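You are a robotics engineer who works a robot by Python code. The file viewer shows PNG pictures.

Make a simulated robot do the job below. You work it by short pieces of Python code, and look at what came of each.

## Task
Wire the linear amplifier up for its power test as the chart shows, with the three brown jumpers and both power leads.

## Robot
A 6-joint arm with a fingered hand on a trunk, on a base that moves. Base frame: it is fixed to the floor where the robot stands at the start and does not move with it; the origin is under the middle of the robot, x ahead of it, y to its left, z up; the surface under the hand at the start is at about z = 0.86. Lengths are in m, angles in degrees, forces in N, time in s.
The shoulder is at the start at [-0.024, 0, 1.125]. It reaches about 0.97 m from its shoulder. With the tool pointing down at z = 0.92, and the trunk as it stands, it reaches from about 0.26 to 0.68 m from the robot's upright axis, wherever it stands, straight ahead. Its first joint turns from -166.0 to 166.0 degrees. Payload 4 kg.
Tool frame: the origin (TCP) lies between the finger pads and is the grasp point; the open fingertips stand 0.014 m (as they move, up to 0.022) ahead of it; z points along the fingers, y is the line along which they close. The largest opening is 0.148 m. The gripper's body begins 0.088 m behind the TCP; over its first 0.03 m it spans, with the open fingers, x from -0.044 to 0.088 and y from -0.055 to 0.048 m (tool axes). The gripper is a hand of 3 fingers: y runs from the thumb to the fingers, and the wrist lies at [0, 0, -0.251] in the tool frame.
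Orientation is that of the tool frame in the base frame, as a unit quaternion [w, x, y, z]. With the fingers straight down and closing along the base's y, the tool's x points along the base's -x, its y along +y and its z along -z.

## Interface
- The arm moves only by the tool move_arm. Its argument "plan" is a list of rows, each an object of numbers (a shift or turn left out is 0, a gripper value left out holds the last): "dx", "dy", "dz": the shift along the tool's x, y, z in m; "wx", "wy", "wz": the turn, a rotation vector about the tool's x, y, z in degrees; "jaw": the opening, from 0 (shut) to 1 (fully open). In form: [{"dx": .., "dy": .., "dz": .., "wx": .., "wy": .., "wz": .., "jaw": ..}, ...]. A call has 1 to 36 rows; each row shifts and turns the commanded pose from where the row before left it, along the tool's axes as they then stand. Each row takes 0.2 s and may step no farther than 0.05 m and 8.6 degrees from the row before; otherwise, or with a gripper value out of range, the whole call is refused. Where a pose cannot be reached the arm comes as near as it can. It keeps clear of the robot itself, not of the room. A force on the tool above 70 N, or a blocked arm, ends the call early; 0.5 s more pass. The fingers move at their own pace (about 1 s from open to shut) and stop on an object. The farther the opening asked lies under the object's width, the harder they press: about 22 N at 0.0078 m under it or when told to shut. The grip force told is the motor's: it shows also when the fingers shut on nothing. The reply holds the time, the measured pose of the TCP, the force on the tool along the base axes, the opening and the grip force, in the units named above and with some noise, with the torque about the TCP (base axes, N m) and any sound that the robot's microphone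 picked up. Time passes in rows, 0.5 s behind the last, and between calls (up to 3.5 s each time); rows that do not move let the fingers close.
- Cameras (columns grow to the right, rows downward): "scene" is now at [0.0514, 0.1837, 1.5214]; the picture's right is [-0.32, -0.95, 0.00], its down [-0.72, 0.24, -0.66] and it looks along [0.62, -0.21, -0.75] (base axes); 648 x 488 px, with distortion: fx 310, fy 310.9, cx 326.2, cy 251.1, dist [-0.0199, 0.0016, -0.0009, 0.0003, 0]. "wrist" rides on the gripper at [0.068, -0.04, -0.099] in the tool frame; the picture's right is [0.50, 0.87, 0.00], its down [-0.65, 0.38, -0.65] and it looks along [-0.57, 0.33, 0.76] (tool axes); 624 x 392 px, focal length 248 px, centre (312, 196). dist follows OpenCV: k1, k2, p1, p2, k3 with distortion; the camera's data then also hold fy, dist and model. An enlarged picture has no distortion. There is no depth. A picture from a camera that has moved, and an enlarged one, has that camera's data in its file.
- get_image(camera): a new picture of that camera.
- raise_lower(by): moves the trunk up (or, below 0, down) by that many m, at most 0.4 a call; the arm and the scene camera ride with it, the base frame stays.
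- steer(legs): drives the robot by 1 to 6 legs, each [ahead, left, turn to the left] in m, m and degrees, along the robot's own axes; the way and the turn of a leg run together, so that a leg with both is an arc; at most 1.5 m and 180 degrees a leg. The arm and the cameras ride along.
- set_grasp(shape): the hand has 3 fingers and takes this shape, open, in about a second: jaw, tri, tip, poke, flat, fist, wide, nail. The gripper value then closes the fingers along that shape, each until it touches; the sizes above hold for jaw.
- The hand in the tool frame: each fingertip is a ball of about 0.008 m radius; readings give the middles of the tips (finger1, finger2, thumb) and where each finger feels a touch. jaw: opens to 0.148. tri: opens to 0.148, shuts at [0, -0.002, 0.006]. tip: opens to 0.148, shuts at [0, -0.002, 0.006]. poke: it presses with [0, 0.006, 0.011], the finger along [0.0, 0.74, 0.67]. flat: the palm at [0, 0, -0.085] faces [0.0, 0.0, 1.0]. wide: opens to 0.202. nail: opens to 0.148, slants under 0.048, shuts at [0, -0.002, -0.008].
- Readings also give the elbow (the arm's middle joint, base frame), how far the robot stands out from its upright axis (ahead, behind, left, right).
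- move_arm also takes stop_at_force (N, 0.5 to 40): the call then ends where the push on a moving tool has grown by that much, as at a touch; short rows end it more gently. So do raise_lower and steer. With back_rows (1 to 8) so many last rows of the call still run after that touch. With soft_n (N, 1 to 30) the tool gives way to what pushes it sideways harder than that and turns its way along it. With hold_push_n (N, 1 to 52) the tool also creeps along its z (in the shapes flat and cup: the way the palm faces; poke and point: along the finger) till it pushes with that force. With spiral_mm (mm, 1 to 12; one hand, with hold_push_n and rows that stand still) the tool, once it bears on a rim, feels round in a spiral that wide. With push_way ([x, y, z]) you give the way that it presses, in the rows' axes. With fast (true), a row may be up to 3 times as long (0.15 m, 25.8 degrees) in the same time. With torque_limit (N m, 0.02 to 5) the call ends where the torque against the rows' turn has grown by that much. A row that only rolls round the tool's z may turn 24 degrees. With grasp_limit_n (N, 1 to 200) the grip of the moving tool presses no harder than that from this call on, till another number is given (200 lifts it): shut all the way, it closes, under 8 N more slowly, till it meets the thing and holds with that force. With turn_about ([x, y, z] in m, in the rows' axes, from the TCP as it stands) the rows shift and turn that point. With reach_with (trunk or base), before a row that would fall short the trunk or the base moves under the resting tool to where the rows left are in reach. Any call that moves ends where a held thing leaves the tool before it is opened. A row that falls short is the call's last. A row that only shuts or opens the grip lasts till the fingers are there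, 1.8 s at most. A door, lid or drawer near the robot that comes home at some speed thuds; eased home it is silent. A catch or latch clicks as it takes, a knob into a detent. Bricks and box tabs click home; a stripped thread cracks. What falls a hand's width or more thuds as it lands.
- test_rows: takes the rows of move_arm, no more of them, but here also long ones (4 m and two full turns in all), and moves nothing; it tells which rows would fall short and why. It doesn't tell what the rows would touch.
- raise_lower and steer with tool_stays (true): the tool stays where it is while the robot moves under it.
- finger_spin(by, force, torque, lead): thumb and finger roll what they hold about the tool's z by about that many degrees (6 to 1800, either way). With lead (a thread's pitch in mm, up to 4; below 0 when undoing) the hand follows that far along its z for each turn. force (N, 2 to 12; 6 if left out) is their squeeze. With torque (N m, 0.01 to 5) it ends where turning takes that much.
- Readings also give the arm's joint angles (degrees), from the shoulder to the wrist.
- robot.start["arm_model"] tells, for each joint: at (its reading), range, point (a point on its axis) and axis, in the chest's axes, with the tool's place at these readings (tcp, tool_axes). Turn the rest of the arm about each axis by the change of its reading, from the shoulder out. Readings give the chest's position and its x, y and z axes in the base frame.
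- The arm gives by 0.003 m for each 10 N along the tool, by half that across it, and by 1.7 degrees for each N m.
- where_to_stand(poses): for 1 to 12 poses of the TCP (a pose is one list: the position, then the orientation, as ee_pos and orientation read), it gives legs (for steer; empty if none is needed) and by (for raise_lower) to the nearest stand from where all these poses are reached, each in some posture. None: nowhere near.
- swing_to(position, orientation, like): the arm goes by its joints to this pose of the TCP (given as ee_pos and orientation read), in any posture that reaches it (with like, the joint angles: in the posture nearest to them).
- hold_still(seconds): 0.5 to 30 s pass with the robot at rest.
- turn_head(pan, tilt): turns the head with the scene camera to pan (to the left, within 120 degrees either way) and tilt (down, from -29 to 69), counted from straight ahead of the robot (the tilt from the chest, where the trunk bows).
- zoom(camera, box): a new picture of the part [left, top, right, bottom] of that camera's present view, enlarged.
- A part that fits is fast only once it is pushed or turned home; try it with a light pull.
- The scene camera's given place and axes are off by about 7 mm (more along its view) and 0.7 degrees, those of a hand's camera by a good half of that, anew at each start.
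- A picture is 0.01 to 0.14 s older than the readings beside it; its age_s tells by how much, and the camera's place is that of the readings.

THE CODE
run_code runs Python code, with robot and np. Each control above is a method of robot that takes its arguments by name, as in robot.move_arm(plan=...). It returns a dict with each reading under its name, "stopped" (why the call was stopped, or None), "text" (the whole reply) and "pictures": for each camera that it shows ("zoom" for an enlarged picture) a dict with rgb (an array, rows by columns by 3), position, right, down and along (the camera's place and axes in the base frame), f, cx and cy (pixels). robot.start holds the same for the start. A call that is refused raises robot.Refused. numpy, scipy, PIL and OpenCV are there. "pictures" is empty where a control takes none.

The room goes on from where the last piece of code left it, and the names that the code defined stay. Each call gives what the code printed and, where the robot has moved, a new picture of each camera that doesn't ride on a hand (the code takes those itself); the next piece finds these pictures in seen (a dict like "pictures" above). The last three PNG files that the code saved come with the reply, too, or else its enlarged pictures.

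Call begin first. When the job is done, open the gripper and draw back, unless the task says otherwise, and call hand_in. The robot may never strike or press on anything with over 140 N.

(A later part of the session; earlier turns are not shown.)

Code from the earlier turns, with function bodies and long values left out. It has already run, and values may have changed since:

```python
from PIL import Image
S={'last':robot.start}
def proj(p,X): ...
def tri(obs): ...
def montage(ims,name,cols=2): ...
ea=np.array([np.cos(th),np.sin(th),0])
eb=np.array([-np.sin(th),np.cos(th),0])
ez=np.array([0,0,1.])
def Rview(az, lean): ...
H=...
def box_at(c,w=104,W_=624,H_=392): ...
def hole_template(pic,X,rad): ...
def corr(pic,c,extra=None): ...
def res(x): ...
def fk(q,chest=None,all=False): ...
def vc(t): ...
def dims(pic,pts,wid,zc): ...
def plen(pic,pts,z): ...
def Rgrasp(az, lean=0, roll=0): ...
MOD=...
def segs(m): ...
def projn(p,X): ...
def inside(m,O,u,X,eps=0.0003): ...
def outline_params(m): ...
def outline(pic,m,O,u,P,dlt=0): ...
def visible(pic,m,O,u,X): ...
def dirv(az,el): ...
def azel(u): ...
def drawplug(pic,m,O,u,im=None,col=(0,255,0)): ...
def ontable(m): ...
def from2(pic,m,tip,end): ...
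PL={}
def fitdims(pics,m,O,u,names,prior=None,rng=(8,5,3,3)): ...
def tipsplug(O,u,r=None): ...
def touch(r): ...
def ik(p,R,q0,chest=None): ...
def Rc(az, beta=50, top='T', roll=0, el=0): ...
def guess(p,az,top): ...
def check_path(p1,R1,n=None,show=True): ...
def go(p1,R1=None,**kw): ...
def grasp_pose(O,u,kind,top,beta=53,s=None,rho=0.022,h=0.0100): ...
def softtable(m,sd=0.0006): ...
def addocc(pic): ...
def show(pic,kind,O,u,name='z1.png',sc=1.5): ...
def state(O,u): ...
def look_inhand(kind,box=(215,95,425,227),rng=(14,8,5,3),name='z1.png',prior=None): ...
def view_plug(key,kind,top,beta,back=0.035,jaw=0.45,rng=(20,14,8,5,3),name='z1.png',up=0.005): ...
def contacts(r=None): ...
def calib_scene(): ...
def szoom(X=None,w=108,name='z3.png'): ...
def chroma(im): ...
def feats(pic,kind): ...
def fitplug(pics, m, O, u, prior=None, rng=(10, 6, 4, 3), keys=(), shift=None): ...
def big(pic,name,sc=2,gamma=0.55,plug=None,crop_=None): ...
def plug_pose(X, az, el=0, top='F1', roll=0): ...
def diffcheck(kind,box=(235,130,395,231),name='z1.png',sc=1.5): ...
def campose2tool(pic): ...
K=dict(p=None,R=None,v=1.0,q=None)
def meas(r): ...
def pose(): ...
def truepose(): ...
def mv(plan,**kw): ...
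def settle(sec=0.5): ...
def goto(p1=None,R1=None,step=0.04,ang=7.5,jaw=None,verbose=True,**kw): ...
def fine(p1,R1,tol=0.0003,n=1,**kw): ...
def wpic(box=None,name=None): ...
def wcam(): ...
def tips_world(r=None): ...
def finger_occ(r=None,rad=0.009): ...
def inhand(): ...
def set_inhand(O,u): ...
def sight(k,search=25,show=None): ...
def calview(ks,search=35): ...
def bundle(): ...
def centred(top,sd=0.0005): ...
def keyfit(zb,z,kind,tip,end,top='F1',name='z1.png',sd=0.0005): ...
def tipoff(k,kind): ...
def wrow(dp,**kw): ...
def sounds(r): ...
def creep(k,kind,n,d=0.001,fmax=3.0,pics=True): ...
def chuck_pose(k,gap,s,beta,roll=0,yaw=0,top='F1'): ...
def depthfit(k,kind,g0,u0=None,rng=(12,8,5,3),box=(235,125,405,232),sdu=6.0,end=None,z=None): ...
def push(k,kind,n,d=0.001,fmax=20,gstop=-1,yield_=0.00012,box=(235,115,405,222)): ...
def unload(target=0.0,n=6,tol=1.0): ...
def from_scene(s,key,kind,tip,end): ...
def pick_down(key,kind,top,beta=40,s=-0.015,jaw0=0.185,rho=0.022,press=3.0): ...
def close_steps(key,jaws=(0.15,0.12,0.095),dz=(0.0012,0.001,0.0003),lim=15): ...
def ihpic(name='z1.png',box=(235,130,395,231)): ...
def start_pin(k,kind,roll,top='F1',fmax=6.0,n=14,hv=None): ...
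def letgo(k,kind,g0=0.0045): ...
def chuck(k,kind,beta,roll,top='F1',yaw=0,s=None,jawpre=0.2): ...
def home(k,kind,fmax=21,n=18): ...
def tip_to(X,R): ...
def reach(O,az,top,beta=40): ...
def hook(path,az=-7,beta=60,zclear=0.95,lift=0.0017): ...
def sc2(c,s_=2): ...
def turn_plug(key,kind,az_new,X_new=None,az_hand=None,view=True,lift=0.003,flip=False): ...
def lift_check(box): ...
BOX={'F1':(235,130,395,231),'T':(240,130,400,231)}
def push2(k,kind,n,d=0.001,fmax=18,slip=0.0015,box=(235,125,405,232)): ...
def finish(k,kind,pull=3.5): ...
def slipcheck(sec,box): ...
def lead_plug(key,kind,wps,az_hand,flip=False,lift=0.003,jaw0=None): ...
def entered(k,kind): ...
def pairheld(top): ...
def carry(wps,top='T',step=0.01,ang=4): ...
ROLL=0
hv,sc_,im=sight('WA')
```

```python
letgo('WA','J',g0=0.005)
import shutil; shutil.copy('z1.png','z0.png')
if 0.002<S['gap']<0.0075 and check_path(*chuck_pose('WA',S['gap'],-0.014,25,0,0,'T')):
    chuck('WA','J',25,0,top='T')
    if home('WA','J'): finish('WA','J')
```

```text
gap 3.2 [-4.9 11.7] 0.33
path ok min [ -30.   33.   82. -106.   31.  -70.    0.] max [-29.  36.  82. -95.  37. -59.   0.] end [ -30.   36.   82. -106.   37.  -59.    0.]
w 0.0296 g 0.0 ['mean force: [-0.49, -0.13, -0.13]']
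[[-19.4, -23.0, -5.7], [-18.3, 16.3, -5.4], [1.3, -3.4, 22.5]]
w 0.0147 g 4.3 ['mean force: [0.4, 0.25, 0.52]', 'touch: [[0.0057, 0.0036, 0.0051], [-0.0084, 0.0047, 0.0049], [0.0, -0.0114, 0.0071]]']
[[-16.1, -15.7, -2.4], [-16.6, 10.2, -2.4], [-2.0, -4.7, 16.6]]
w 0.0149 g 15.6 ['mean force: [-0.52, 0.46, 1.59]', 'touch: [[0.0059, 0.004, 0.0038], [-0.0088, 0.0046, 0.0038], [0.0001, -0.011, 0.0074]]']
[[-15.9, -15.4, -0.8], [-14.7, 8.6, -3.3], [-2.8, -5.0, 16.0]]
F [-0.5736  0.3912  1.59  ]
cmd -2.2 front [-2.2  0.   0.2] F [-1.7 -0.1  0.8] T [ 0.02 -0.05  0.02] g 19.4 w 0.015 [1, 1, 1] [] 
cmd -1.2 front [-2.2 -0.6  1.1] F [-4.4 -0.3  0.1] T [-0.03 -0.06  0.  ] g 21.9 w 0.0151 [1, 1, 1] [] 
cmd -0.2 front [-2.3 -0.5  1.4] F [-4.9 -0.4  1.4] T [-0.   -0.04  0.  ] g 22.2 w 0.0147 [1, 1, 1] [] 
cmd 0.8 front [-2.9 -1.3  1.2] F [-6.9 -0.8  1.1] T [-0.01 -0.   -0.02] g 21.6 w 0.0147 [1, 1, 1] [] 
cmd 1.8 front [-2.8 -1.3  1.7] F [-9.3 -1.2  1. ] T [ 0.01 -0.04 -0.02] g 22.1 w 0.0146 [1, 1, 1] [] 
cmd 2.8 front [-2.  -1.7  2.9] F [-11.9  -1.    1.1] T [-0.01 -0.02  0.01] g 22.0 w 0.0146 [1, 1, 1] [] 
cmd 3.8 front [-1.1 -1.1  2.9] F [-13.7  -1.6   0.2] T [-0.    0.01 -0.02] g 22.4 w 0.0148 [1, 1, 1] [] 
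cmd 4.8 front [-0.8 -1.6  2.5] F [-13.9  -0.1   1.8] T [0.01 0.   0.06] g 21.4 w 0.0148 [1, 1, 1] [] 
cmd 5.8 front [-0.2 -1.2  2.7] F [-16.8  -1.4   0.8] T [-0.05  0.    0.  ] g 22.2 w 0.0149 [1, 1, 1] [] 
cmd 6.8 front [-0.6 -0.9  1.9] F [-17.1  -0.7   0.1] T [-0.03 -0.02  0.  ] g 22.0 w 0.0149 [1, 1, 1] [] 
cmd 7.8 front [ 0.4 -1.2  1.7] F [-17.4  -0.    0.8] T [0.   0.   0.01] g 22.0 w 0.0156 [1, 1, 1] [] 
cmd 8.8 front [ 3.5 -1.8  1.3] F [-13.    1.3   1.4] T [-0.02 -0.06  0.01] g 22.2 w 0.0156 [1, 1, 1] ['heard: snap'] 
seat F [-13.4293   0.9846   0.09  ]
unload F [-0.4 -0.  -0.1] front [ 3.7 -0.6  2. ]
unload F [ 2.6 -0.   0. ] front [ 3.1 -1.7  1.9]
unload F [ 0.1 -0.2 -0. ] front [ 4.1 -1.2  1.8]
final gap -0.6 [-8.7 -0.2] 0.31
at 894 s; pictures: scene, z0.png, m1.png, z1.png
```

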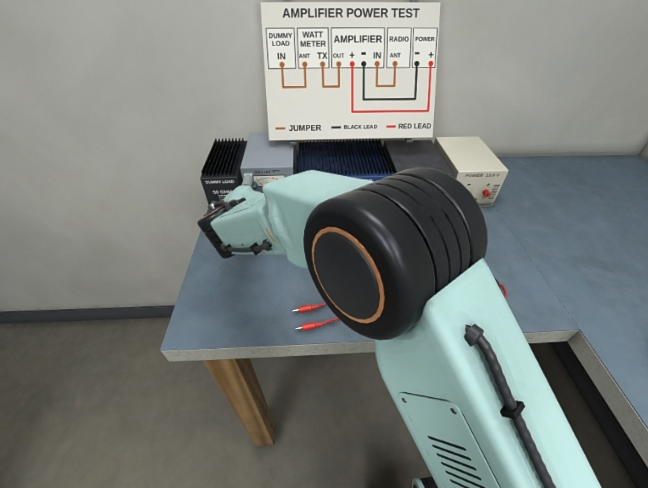

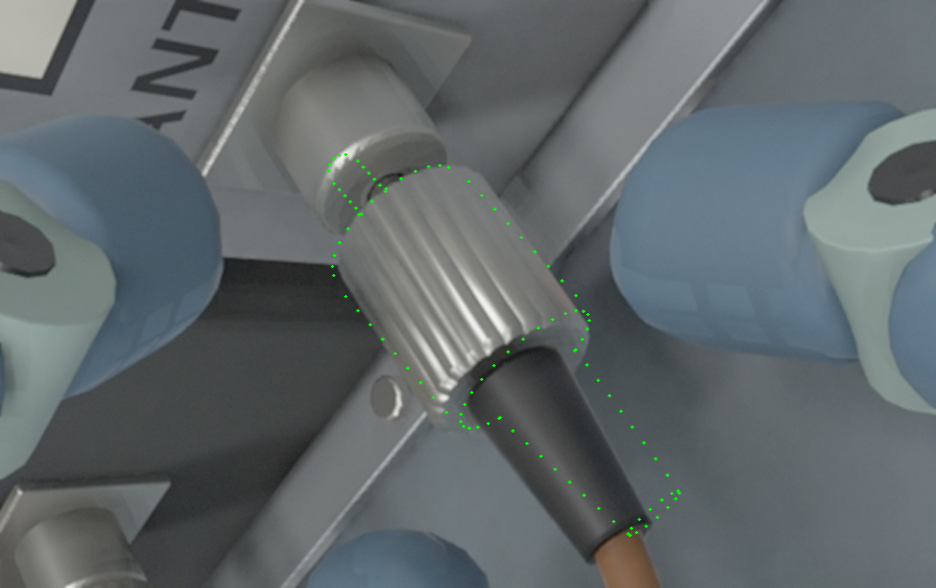

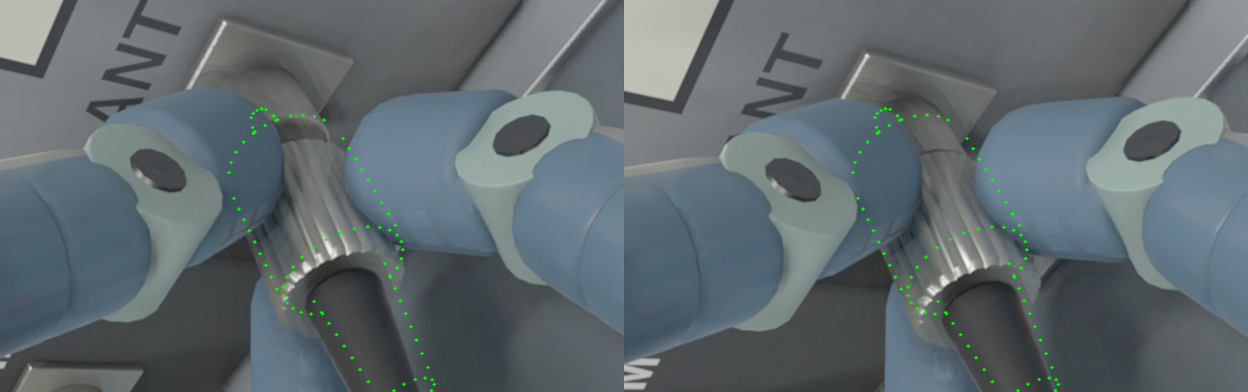

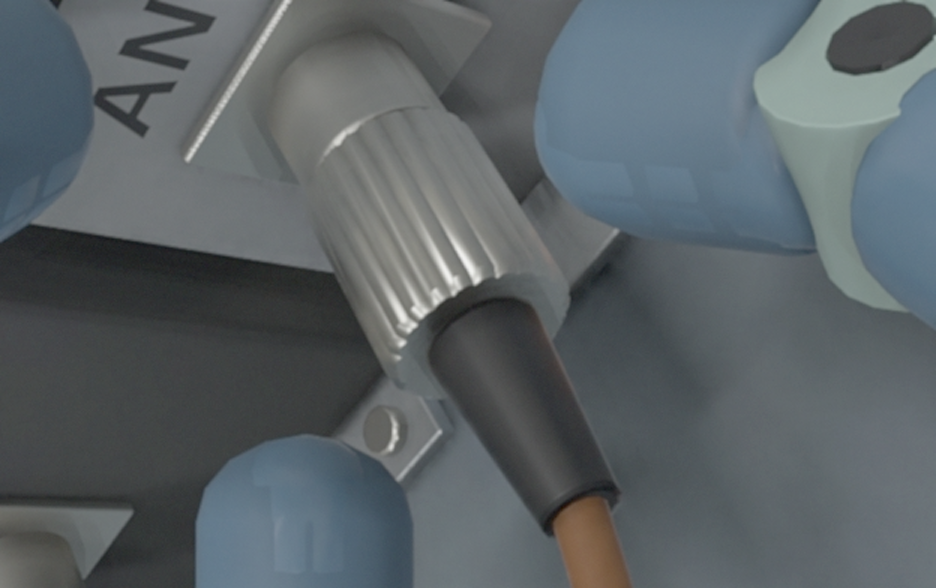

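```python
go(pose()[0]-0.04*ea+0.07*ez,step=0.015)
go([0.55,0.15,1.04],Rc(-20,60,'T'),step=0.03); go([0.50,-0.05,1.04],Rc(-60,90,'T'),step=0.03,jaw=1.0)
go([0.38,-0.12,0.99],Rview(-7,0),step=0.03); settle(); print(S['last']['joint angles'])
w=wpic(name='z1.png')
ims=[]
for X in ([0.42,-0.06,0.865],[0.40,-0.25,0.865]):
    ims.append(big(wpic(box_at(proj(wcam(),X),150)),None,1)['rgb'])
montage(ims,'m1.png')
s=szoom(np.array([0.62,0.2,0.87]),w=220,name='z3.png')
```

```text
[18.8, -2.9, 0.0, 102.0, 3.9, 69.3, -72.9]
at 902 s; pictures: scene, z1.png, m1.png, z3.png
```

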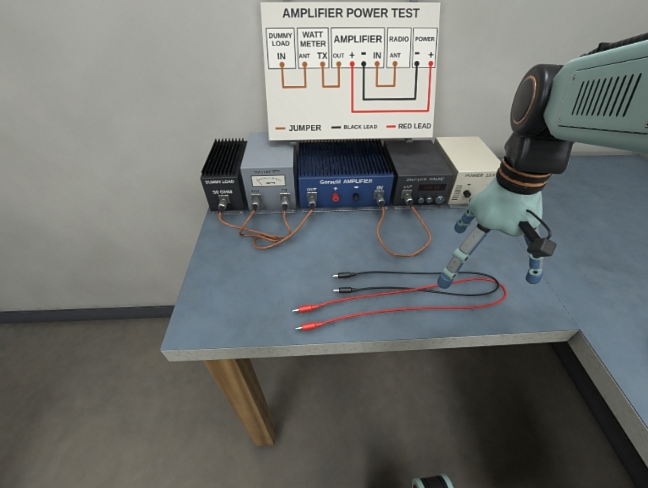

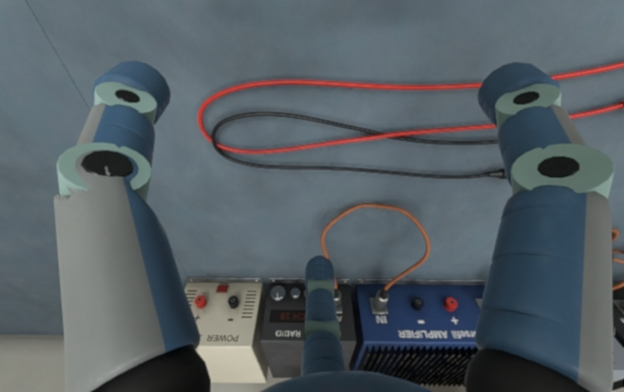

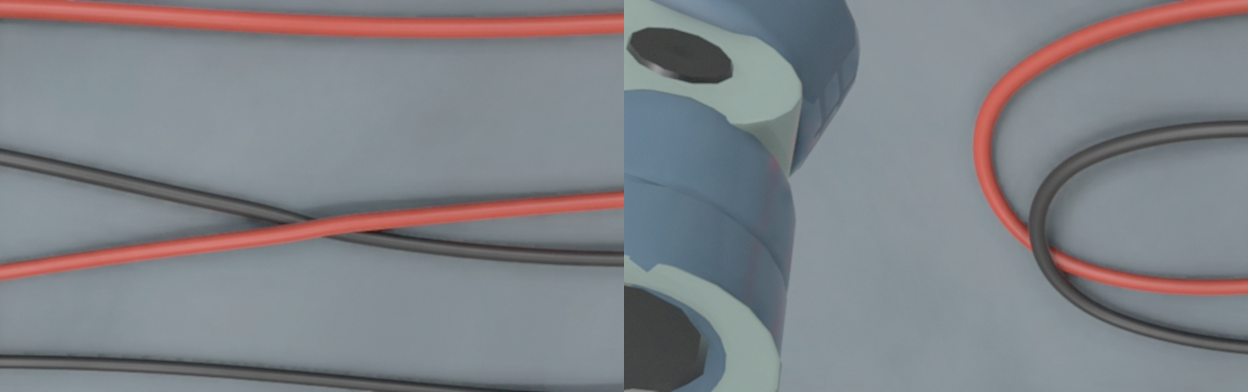

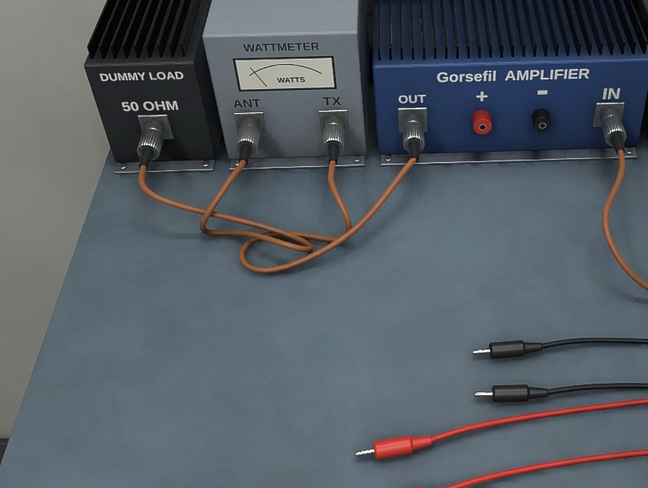

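```python
from_scene(s,'Ka','B',(473,352),(543,347)); from_scene(s,'Kb','B',(475,394),(548,393))
go([0.45,0.0,1.02],Rc(-180,90,'T'),step=0.03,ang=8,jaw=0.45); go([0.47,0.05,1.0],Rc(-250,85,'T'),step=0.03,ang=8); print(S['last']['joint angles'])
O,u=PL['Ka']; pg,Rg=grasp_pose(O,u,'B','T',38)
go(pg-Rg[:,2]*0.035+[0,0,0.07],Rc(azel(u)[0],70,'T'),step=0.025,ang=6); settle()
pa=addocc(wpic(box_at(proj(wcam(),O-0.012*u),130)))
go(pg-Rg[:,2]*0.035+[0,0,0.04],Rg,step=0.025,ang=6)
z=view_plug('Ka','B','T',38,up=0.012,rng=(20,14,8,5,3),name=None); O,u=PL['Ka']
big(z,'z2.png',2,plug=('B',O,u)); big(pa,'z1.png',1.5,plug=('B',O,u));
```

```text
Ka [0.4893 0.0936 0.8668] [82.6 -3.3] 0.0509 0.23
Kb [0.4511 0.1    0.8668] [78.9 -2.7] 0.0504 0.13
[-3.8, 9.2, 0.0, 83.5, 4.1, 77.0, 73.0]
Ka [0.4857 0.099  0.8575] [83.6934  6.9283] 0.16 [17.8, 19.6, 0.0, 99.4, 57.6, 74.7, 50.1]
at 911 s; pictures: scene, z2.png, z1.png
```

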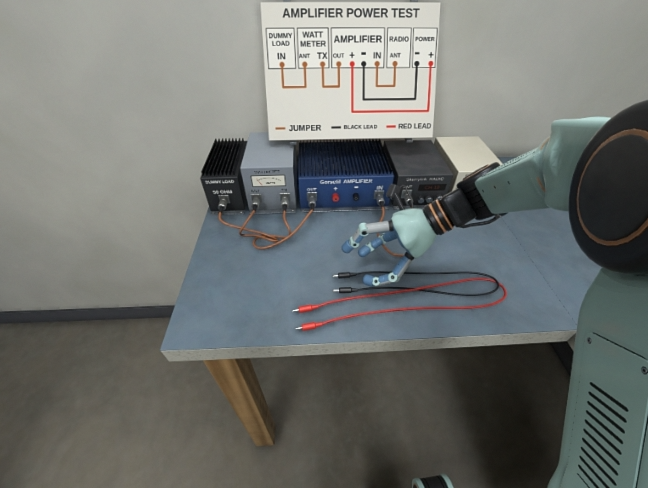

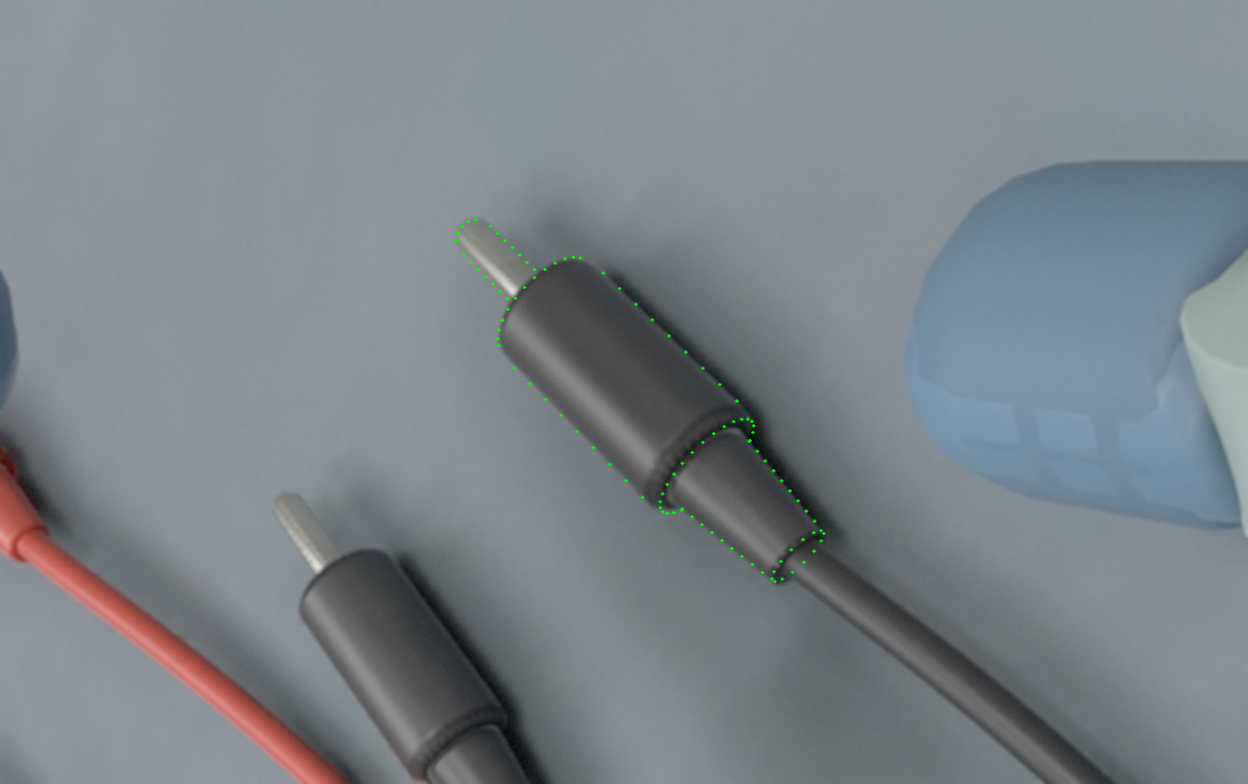

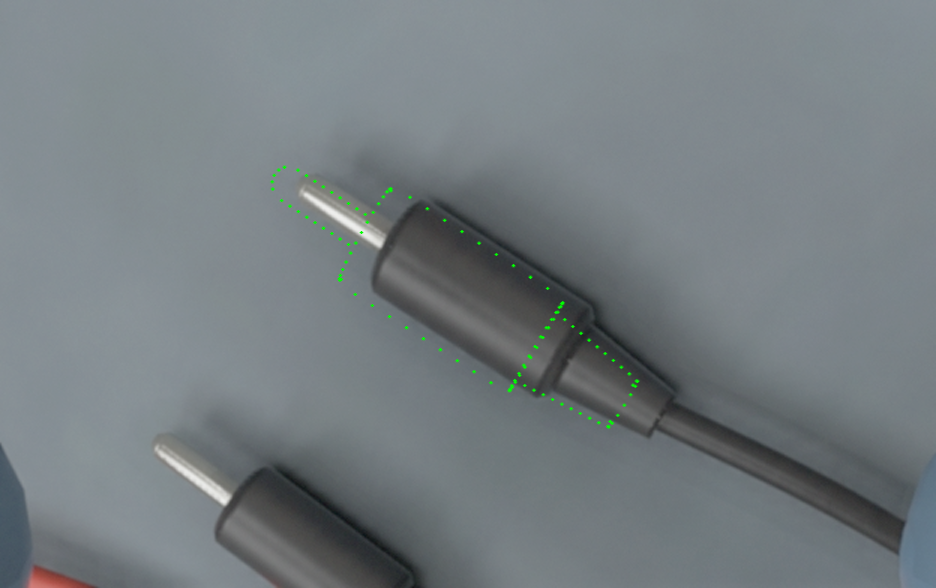

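```python
A,e1=tri([(z,474/2,235/2),(pa,311/1.5,187/1.5)]); E,e2=tri([(z,797/2,556/2),(pa,662/1.5,413/1.5)]); print(A,E,np.linalg.norm(A-E),azel(A-E),e1,e2)
u=dirv(azel(A-E)[0],0); m0=dict(pin=0.013,pr=0.002,L=0.024,R=0.006,bl=0.013,b0=0.0045,b1=0.003)
O,u,L=from2(pa,m0,(303/1.5,183/1.5),(662/1.5,413/1.5)); print(O,azel(u),L)
O,u,mm,sh,e=fitdims([z,pa],m0,O,u,['pin','L','R','bl','b0','b1'],prior=lambda O,u,m:np.array([((O-0.5*m['L']*u)[2]-0.860-m['R'])/0.0001]*5),rng=(14,8,5,3,3))
print(O,azel(u),{k:round(v*1000,2) for k,v in mm.items()},sh,e)
MOD['B']=mm
montage([big(dict(p_,cx=p_['cx']+s_[0],cy=p_['cy']+s_[1]),None,1.5,plug=('B',O,u))['drawn'] for p_,s_ in zip([z,pa],sh)],'m1.png',cols=1)
```

```text
[0.4893 0.1052 0.865 ] [0.4861 0.0558 0.8651] 0.049570143427314604 [86.2251 -0.1709] [0.0001589733629336838, 0.00015897336293351326] [0.0002068177034680405, 0.00020681770346789565]
[0.489  0.093  0.8664] [86.3584  0.    ] 0.05027263267907397
[0.4891 0.0922 0.8659] [86.1972 -2.3348] {'pin': np.float64(13.85), 'pr': 2.0, 'L': np.float64(23.41), 'R': np.float64(6.41), 'bl': np.float64(13.83), 'b0': np.float64(4.49), 'b1': np.float64(2.94)} [[ 0.8199  1.4958]
 [-2.5994 -1.4346]] 0.4083626722384787
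at 911 s; pictures: m1.png
```

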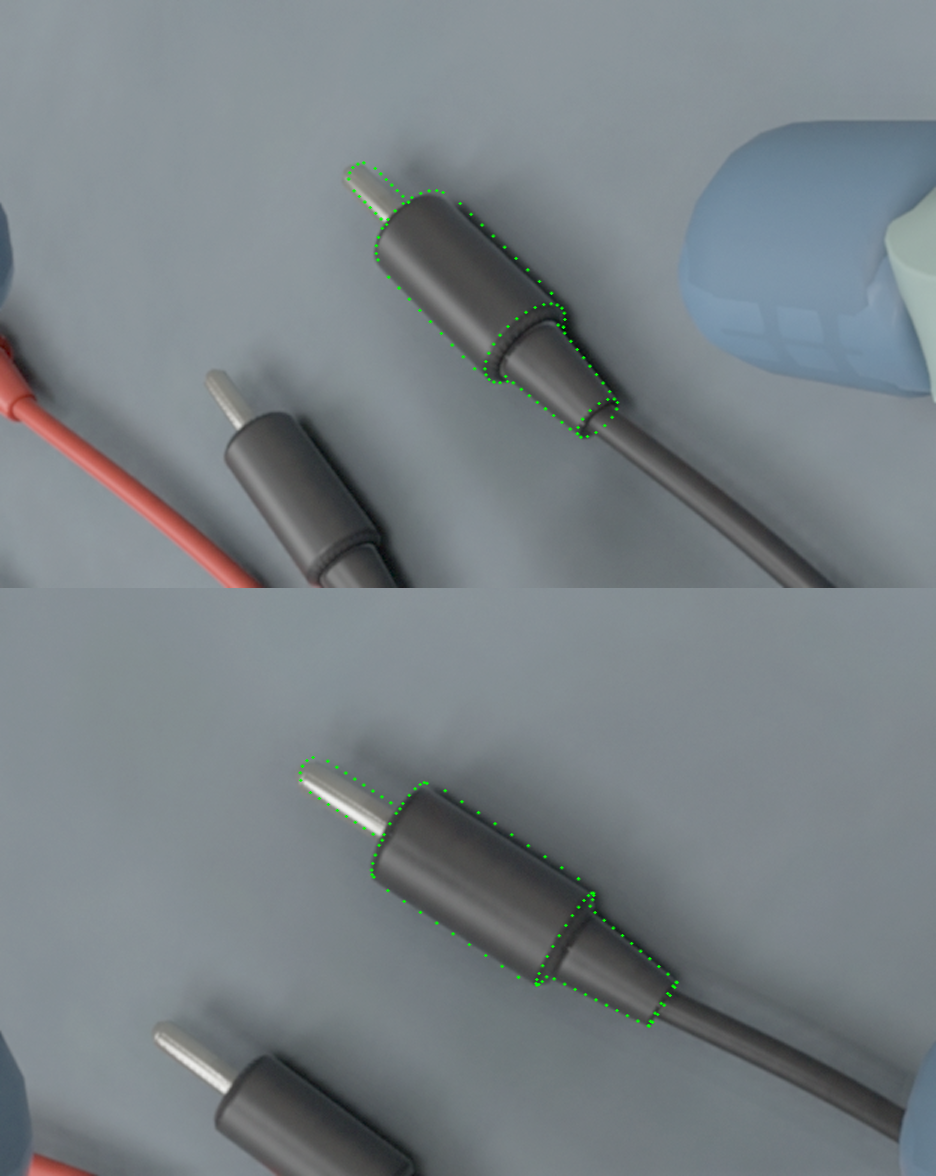

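```python
MOD['B']=dict(pin=0.014,pr=0.0019,L=0.024,R=0.0061,bl=0.0135,b0=0.0044,b1=0.0029)
def softtable(m,sd=0.0004):
    def f(O,u):
        el=np.arcsin(u[2]); s=-m['L'] if el>0 else 0
        return np.array([((O+s*u)[2]-m['R']*np.cos(el)-0.8595)/sd/4]*16)
    return f
u=(A-E)/np.linalg.norm(A-E); O=A-0.0121*u; PL['Ka']=(O,u); S['kind']='B'
pick_down('Ka','B','T',beta=38,s=-0.015,jaw0=0.15,rho=0.019,press=3.5)
ims=[big(wpic([240,120,400,221]),None,1)['rgb']]
for j,d in zip((0.11,0.085,0.06),(0.0015,0.001,0.0007)):
    r=mv([wrow([0,0,-d],jaw=j),{}],grasp_limit_n=15); state(O,u); ims.append(big(wpic([240,120,400,221]),None,1)['rgb'])
set_inhand(O,u); print(contacts()); montage(ims,'m1.png')
```

```text
w 0.0215 g 0.1 ['mean force: [0.53, -1.69, 6.0]', 'touch: [[0.0199, 0.0155, 0.0113], [-0.019, 0.0151, 0.01], -]']
[[-16.0, -15.4, 4.3], [-15.7, 15.6, 3.1], [2.4, -0.5, 25.2]]
w 0.0159 g 0.1 ['mean force: [0.37, 0.34, 4.09]', 'touch: [[0.0149, 0.0131, 0.0111], [-0.0148, 0.0141, 0.0112], -]']
[[-15.3, -12.3, 3.5], [-13.9, 13.3, 3.7], [-0.5, -0.3, 21.8]]
w 0.0139 g 0.1 ['mean force: [0.29, 0.43, 0.64]', 'touch: [[0.0063, 0.0059, 0.0062], [-0.0059, 0.0065, 0.0059], -]']
[[-13.1, -11.6, 3.8], [-12.7, 11.7, 3.1], [-4.9, -0.1, 16.3]]
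w 0.0104 g 5.9 ['mean force: [-0.06, -0.51, 1.53]', 'touch: [[0.0071, 0.0047, 0.0065], [-0.0058, 0.0049, 0.0058], [0.0, -0.0026, 0.007]]']
[[-12.8, -10.4, 4.1], [-11.8, 10.9, 4.1], [-7.1, 0.3, 13.5]]
[[-12.3, -7.0, 1.6], [-13.0, 5.9, 1.8], [-7.5, 0.1, 7.0]]
at 927 s; pictures: scene, m1.png
```

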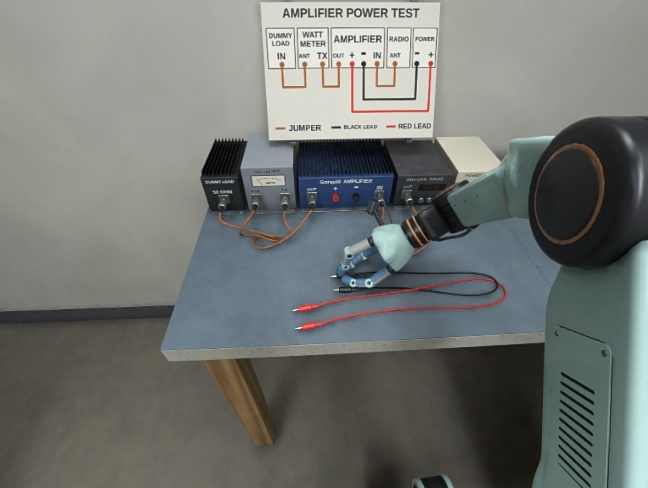

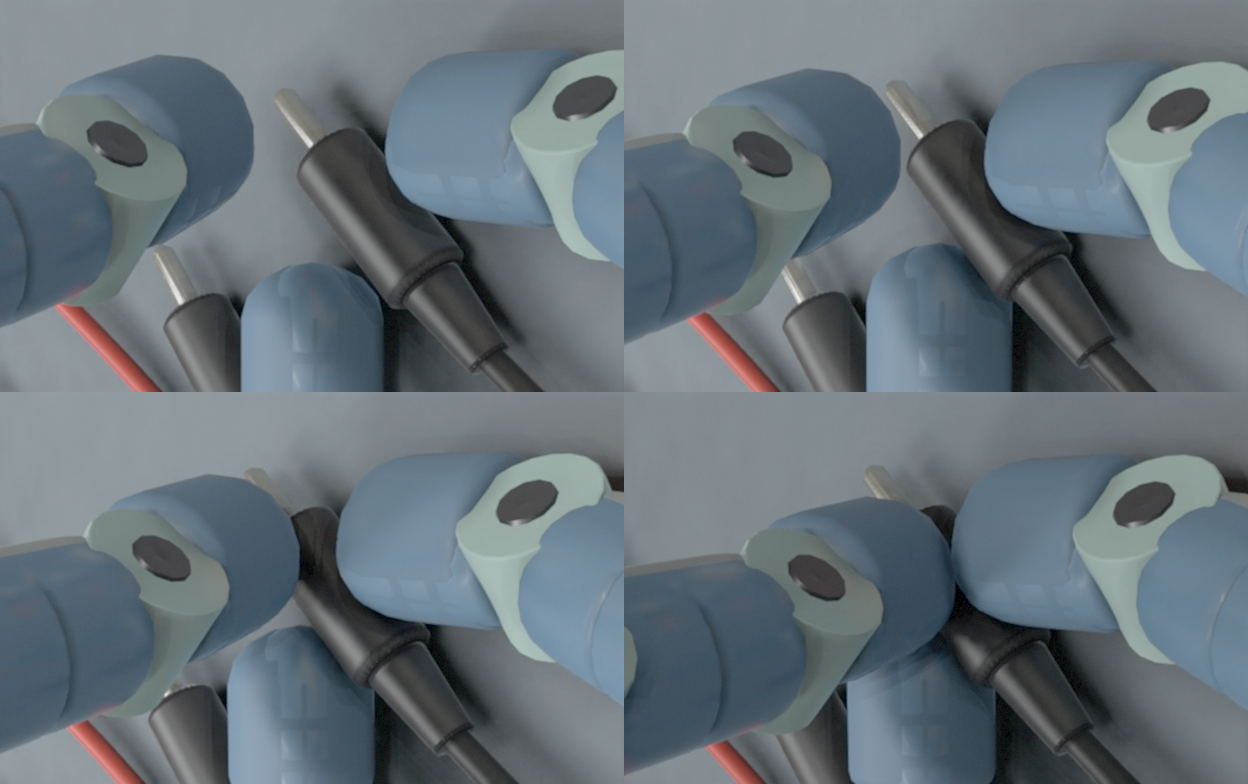

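```python
r=goto(pose()[0]+[0,0,0.007],step=0.002,verbose=False); print(r['stopped']); state(*inhand()); slipcheck(2,BOX['T']); slipcheck(2,BOX['T']); state(*inhand()); ihpic(box=BOX['T']); szoom(name='z3.png');
```

```text
stopped in row 4: the held thing left the tool; the commanded pose is now the measured one
w 0.0088 g 0.1 ['mean force: [-0.08, 0.19, 1.68]', 'touch: [[0.0067, 0.0085, 0.0076], [-0.0068, 0.0081, 0.0081], -]']
[[-13.7, -12.2, -0.6], [-14.3, 11.9, -0.1], [-2.6, 0.4, 15.4]]
creep mm 0.28 0.99 0.0 [[0.0063, 0.0076, 0.0078], [-0.0068, 0.0075, 0.007], None]
creep mm 0.12 0.99 0.0 [[0.0058, 0.0079, 0.0081], [-0.0065, 0.0072, 0.0076], None]
w 0.0094 g 0.1 ['mean force: [0.07, 0.19, 1.09]', 'touch: [[0.0067, 0.0082, 0.0071], [-0.0059, 0.0079, 0.0066], -]']
[[-14.5, -11.0, 0.3], [-13.4, 10.6, 1.1], [-2.6, 0.4, 15.3]]
at 934 s; pictures: scene, z1.png, z3.png
```

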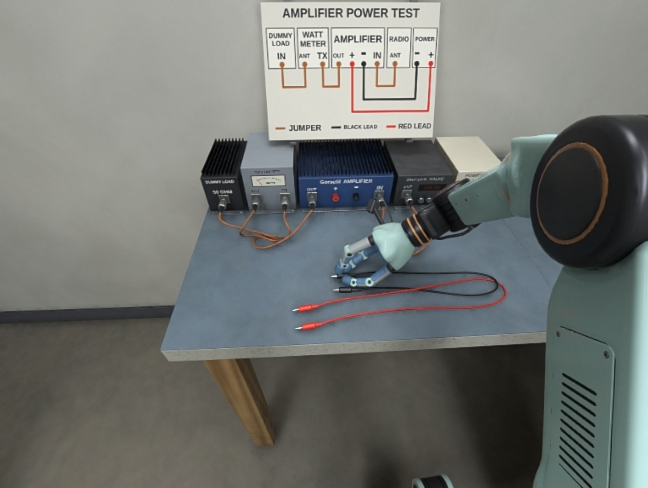

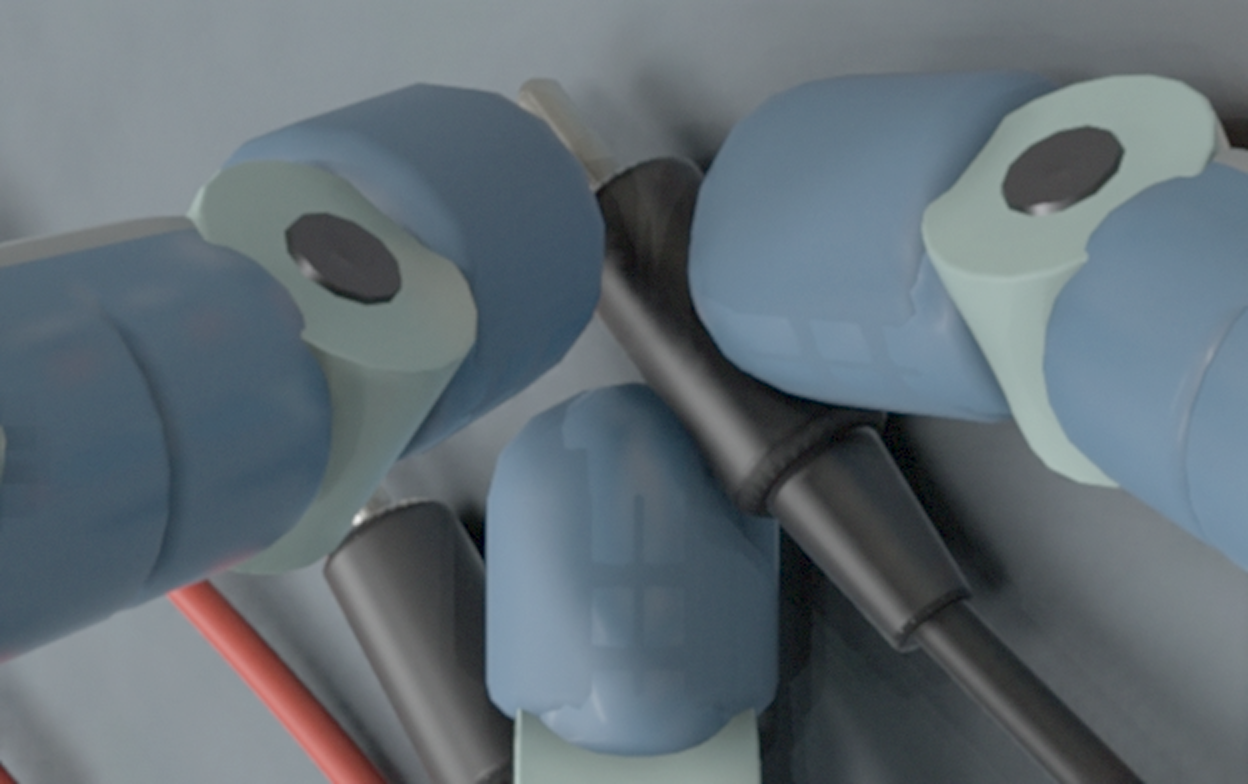

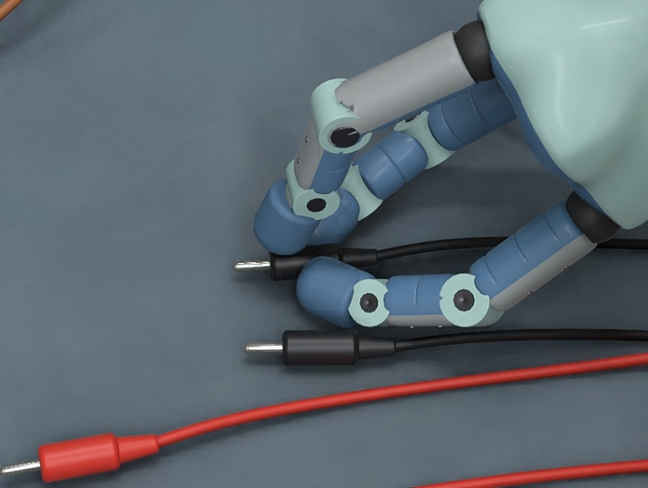

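```python
import inspect
print(pose(), BOX, MOD)
```

```text
(array([0.4871, 0.0784, 0.8778]), array([[ 0.9978, -0.0393,  0.0526],
       [-0.0656, -0.6144,  0.7863],
       [ 0.0014, -0.788 , -0.6156]])) {'F1': (235, 130, 395, 231), 'T': (240, 130, 400, 231)} {'J': {'pin': 0.011, 'pr': 0.0018, 'L': 0.022, 'R': 0.009, 'bl': 0.02, 'b0': 0.0055, 'b1': 0.0033}, 'B': {'pin': 0.014, 'pr': 0.0019, 'L': 0.024, 'R': 0.0061, 'bl': 0.0135, 'b0': 0.0044, 'b1': 0.0029}}
at 934 s; pictures: none, as the robot has not moved
```

```python
print(S['last']['text'])
r=goto(pose()[0]+[0,0,0.010],step=0.003,verbose=False); print(r['stopped']); state(*inhand()); print(pairheld('T'))
ihpic(box=BOX['T'])
w=wpic(name='z2.png')
s=szoom(pose()[0],108,'z3.png')
```

```text
t: 933.6
ee_pos: [0.488, 0.0788, 0.8777]
orientation: [-0.438, 0.898, -0.029, 0.015]
contact_force: [-0.2, 0.9, 0.5]
mean force: [0.07, 0.19, 1.09]
wrist_torque: [0.05, 0.03, 0.01]
width: 0.0094
grip_force: 0.1
shape: jaw
fingertips: [[0.0111, 0.007, 0.0055], [-0.0105, 0.0057, 0.0059], [-0.0003, -0.0122, 0.0057]]
touch: [[0.0067, 0.0082, 0.0071], [-0.0059, 0.0079, 0.0066], -]
joint angles: [13.8, 23.9, 0.0, 98.8, 58.0, 72.0, 47.1]
elbow: [0.2118, -0.0445, 1.2455]
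trunk travel left (down, up): [-0.115, 0.202]
robot x, y, heading: [-0.0015, 0.0, 0.3]
stands out: [0.577, 0.317, 0.348, 0.26]
chest position: [-0.0644, -0.0001, 0.9713]
chest axes: [[0.9778, 0.0, -0.2095], [0.0, 1.0, 0.0], [0.2095, 0.0, 0.9778]]
head pan, tilt: [-10.1, 44.9]
None
w 0.0085 g 0.0 ['mean force: [-0.09, -0.18, -0.32]', 'touch: [[0.0061, 0.0076, 0.0086], [-0.0057, 0.0078, 0.0076], -]']
[[-13.6, -10.5, 0.8], [-13.2, 11.5, 0.8], [-2.5, 0.4, 15.4]]
True
at 935 s; pictures: scene, z1.png, z2.png, z3.png
```

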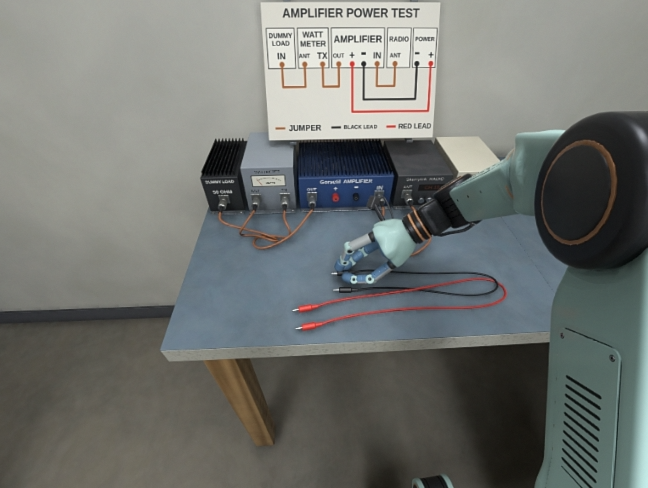

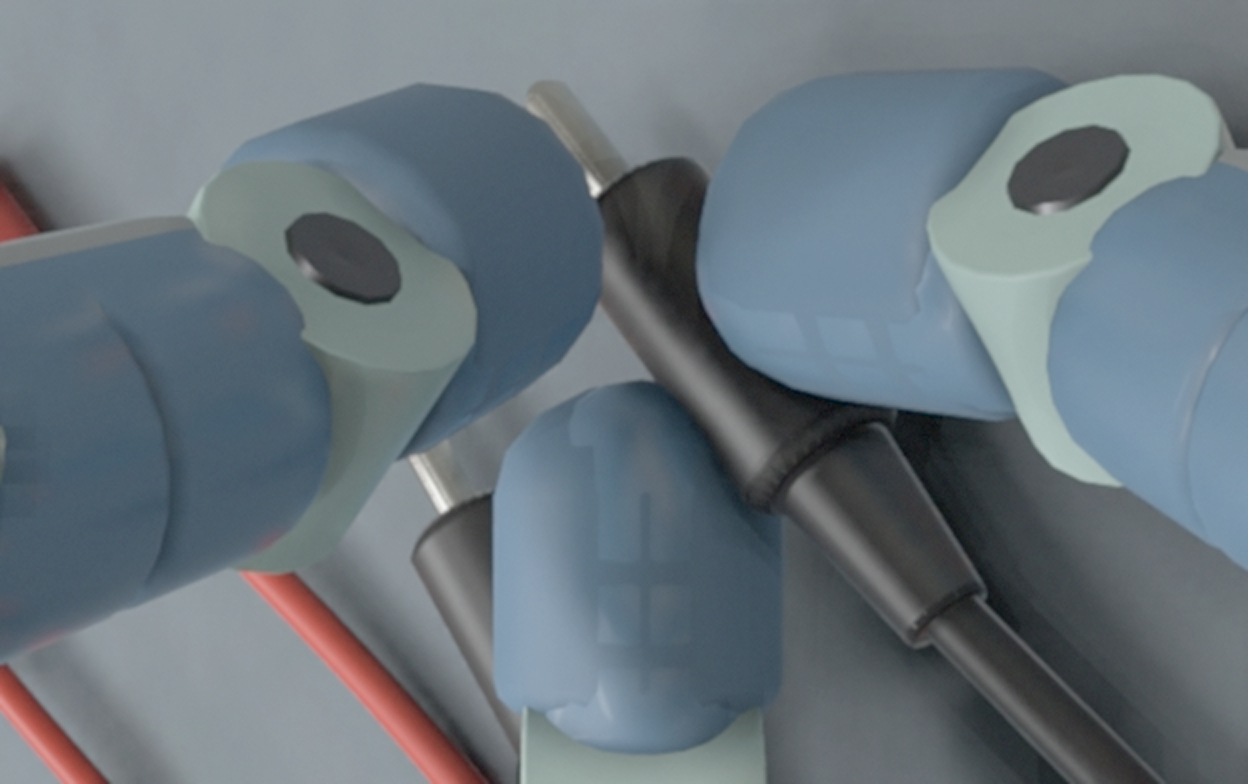

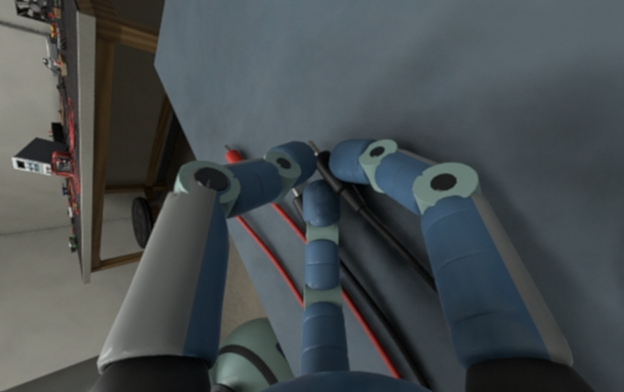

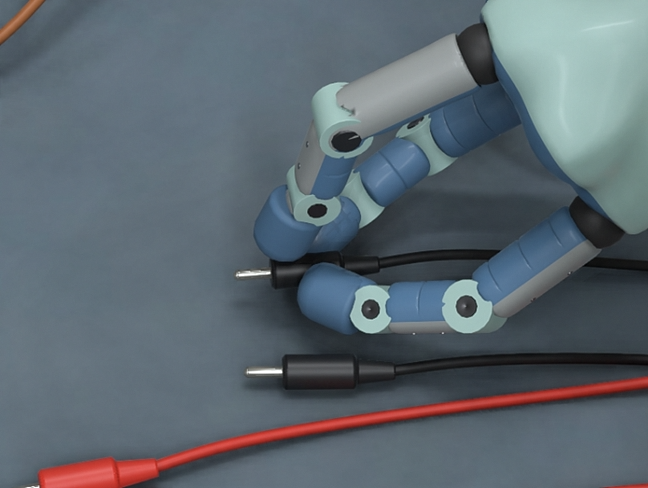

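```python
slipcheck(1.5,BOX['T'])
ihpic(box=BOX['T'])
keyfit(S['zb'],S['z'],'B',(545,96),(946,618),top='T'); print(inhand())
```

```text
creep mm 0.67 0.99 0.1 [[0.0062, 0.008, 0.0071], [-0.006, 0.0079, 0.0067], None]
in hand [-0.8 -0.3 22. ] [ 0.033 -0.65   0.759] azel [84.4  2.6] moved [-1.1  2.8 -4. ] e 0.49 [[-16.0, -12.0, 5.5], [-16.3, 10.0, 5.6], [-4.6, -0.7, 19.6]]
(array([0.4875, 0.0961, 0.8745]), array([0.0981, 0.9941, 0.0453]))
at 937 s; pictures: scene, z1.png
```

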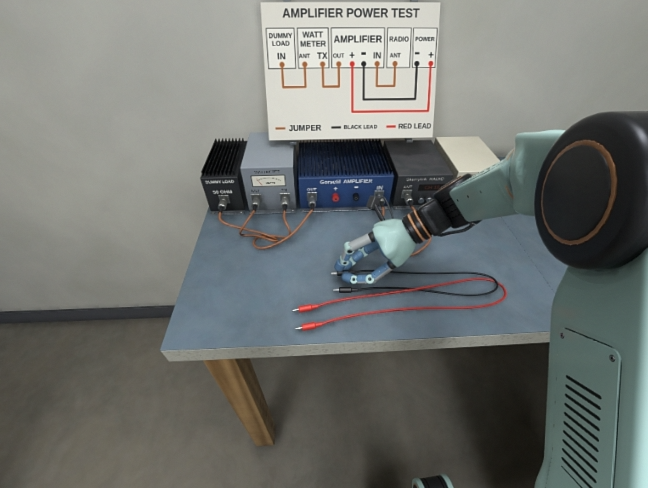

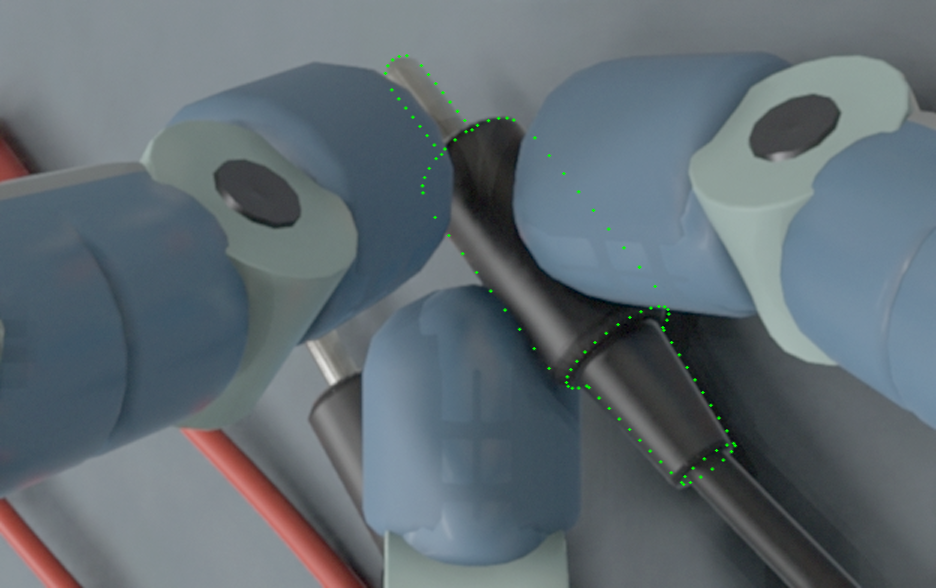

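```python
z0=wpic(list(BOX['T']))
for i in range(3): slipcheck(1.5,BOX['T']); print(S['last']['fingertips'])
z1=ihpic(box=BOX['T'])
montage([big(z0,None,1)['drawn'],big(z1,None,1)['drawn']],'m1.png')
```

```text
creep mm 0.88 0.97 0.1 [[0.0052, 0.0083, 0.0072], [-0.0046, 0.0086, 0.0075], None]
[[0.0106, 0.0062, 0.0059], [-0.0103, 0.0071, 0.0063], [-0.0003, -0.0122, 0.0057]]
creep mm 0.25 0.99 0.1 [[0.0065, 0.0078, 0.008], [-0.0051, 0.0086, 0.0064], None]
[[0.0106, 0.0062, 0.0059], [-0.0107, 0.0064, 0.0059], [-0.0003, -0.0122, 0.0057]]
creep mm 0.98 0.97 0.1 [[0.0049, 0.0086, 0.0074], [-0.0062, 0.0085, 0.0067], None]
[[0.0106, 0.0062, 0.0059], [-0.0107, 0.0064, 0.0059], [-0.0003, -0.0122, 0.0057]]
at 942 s; pictures: scene, z1.png, m1.png
```

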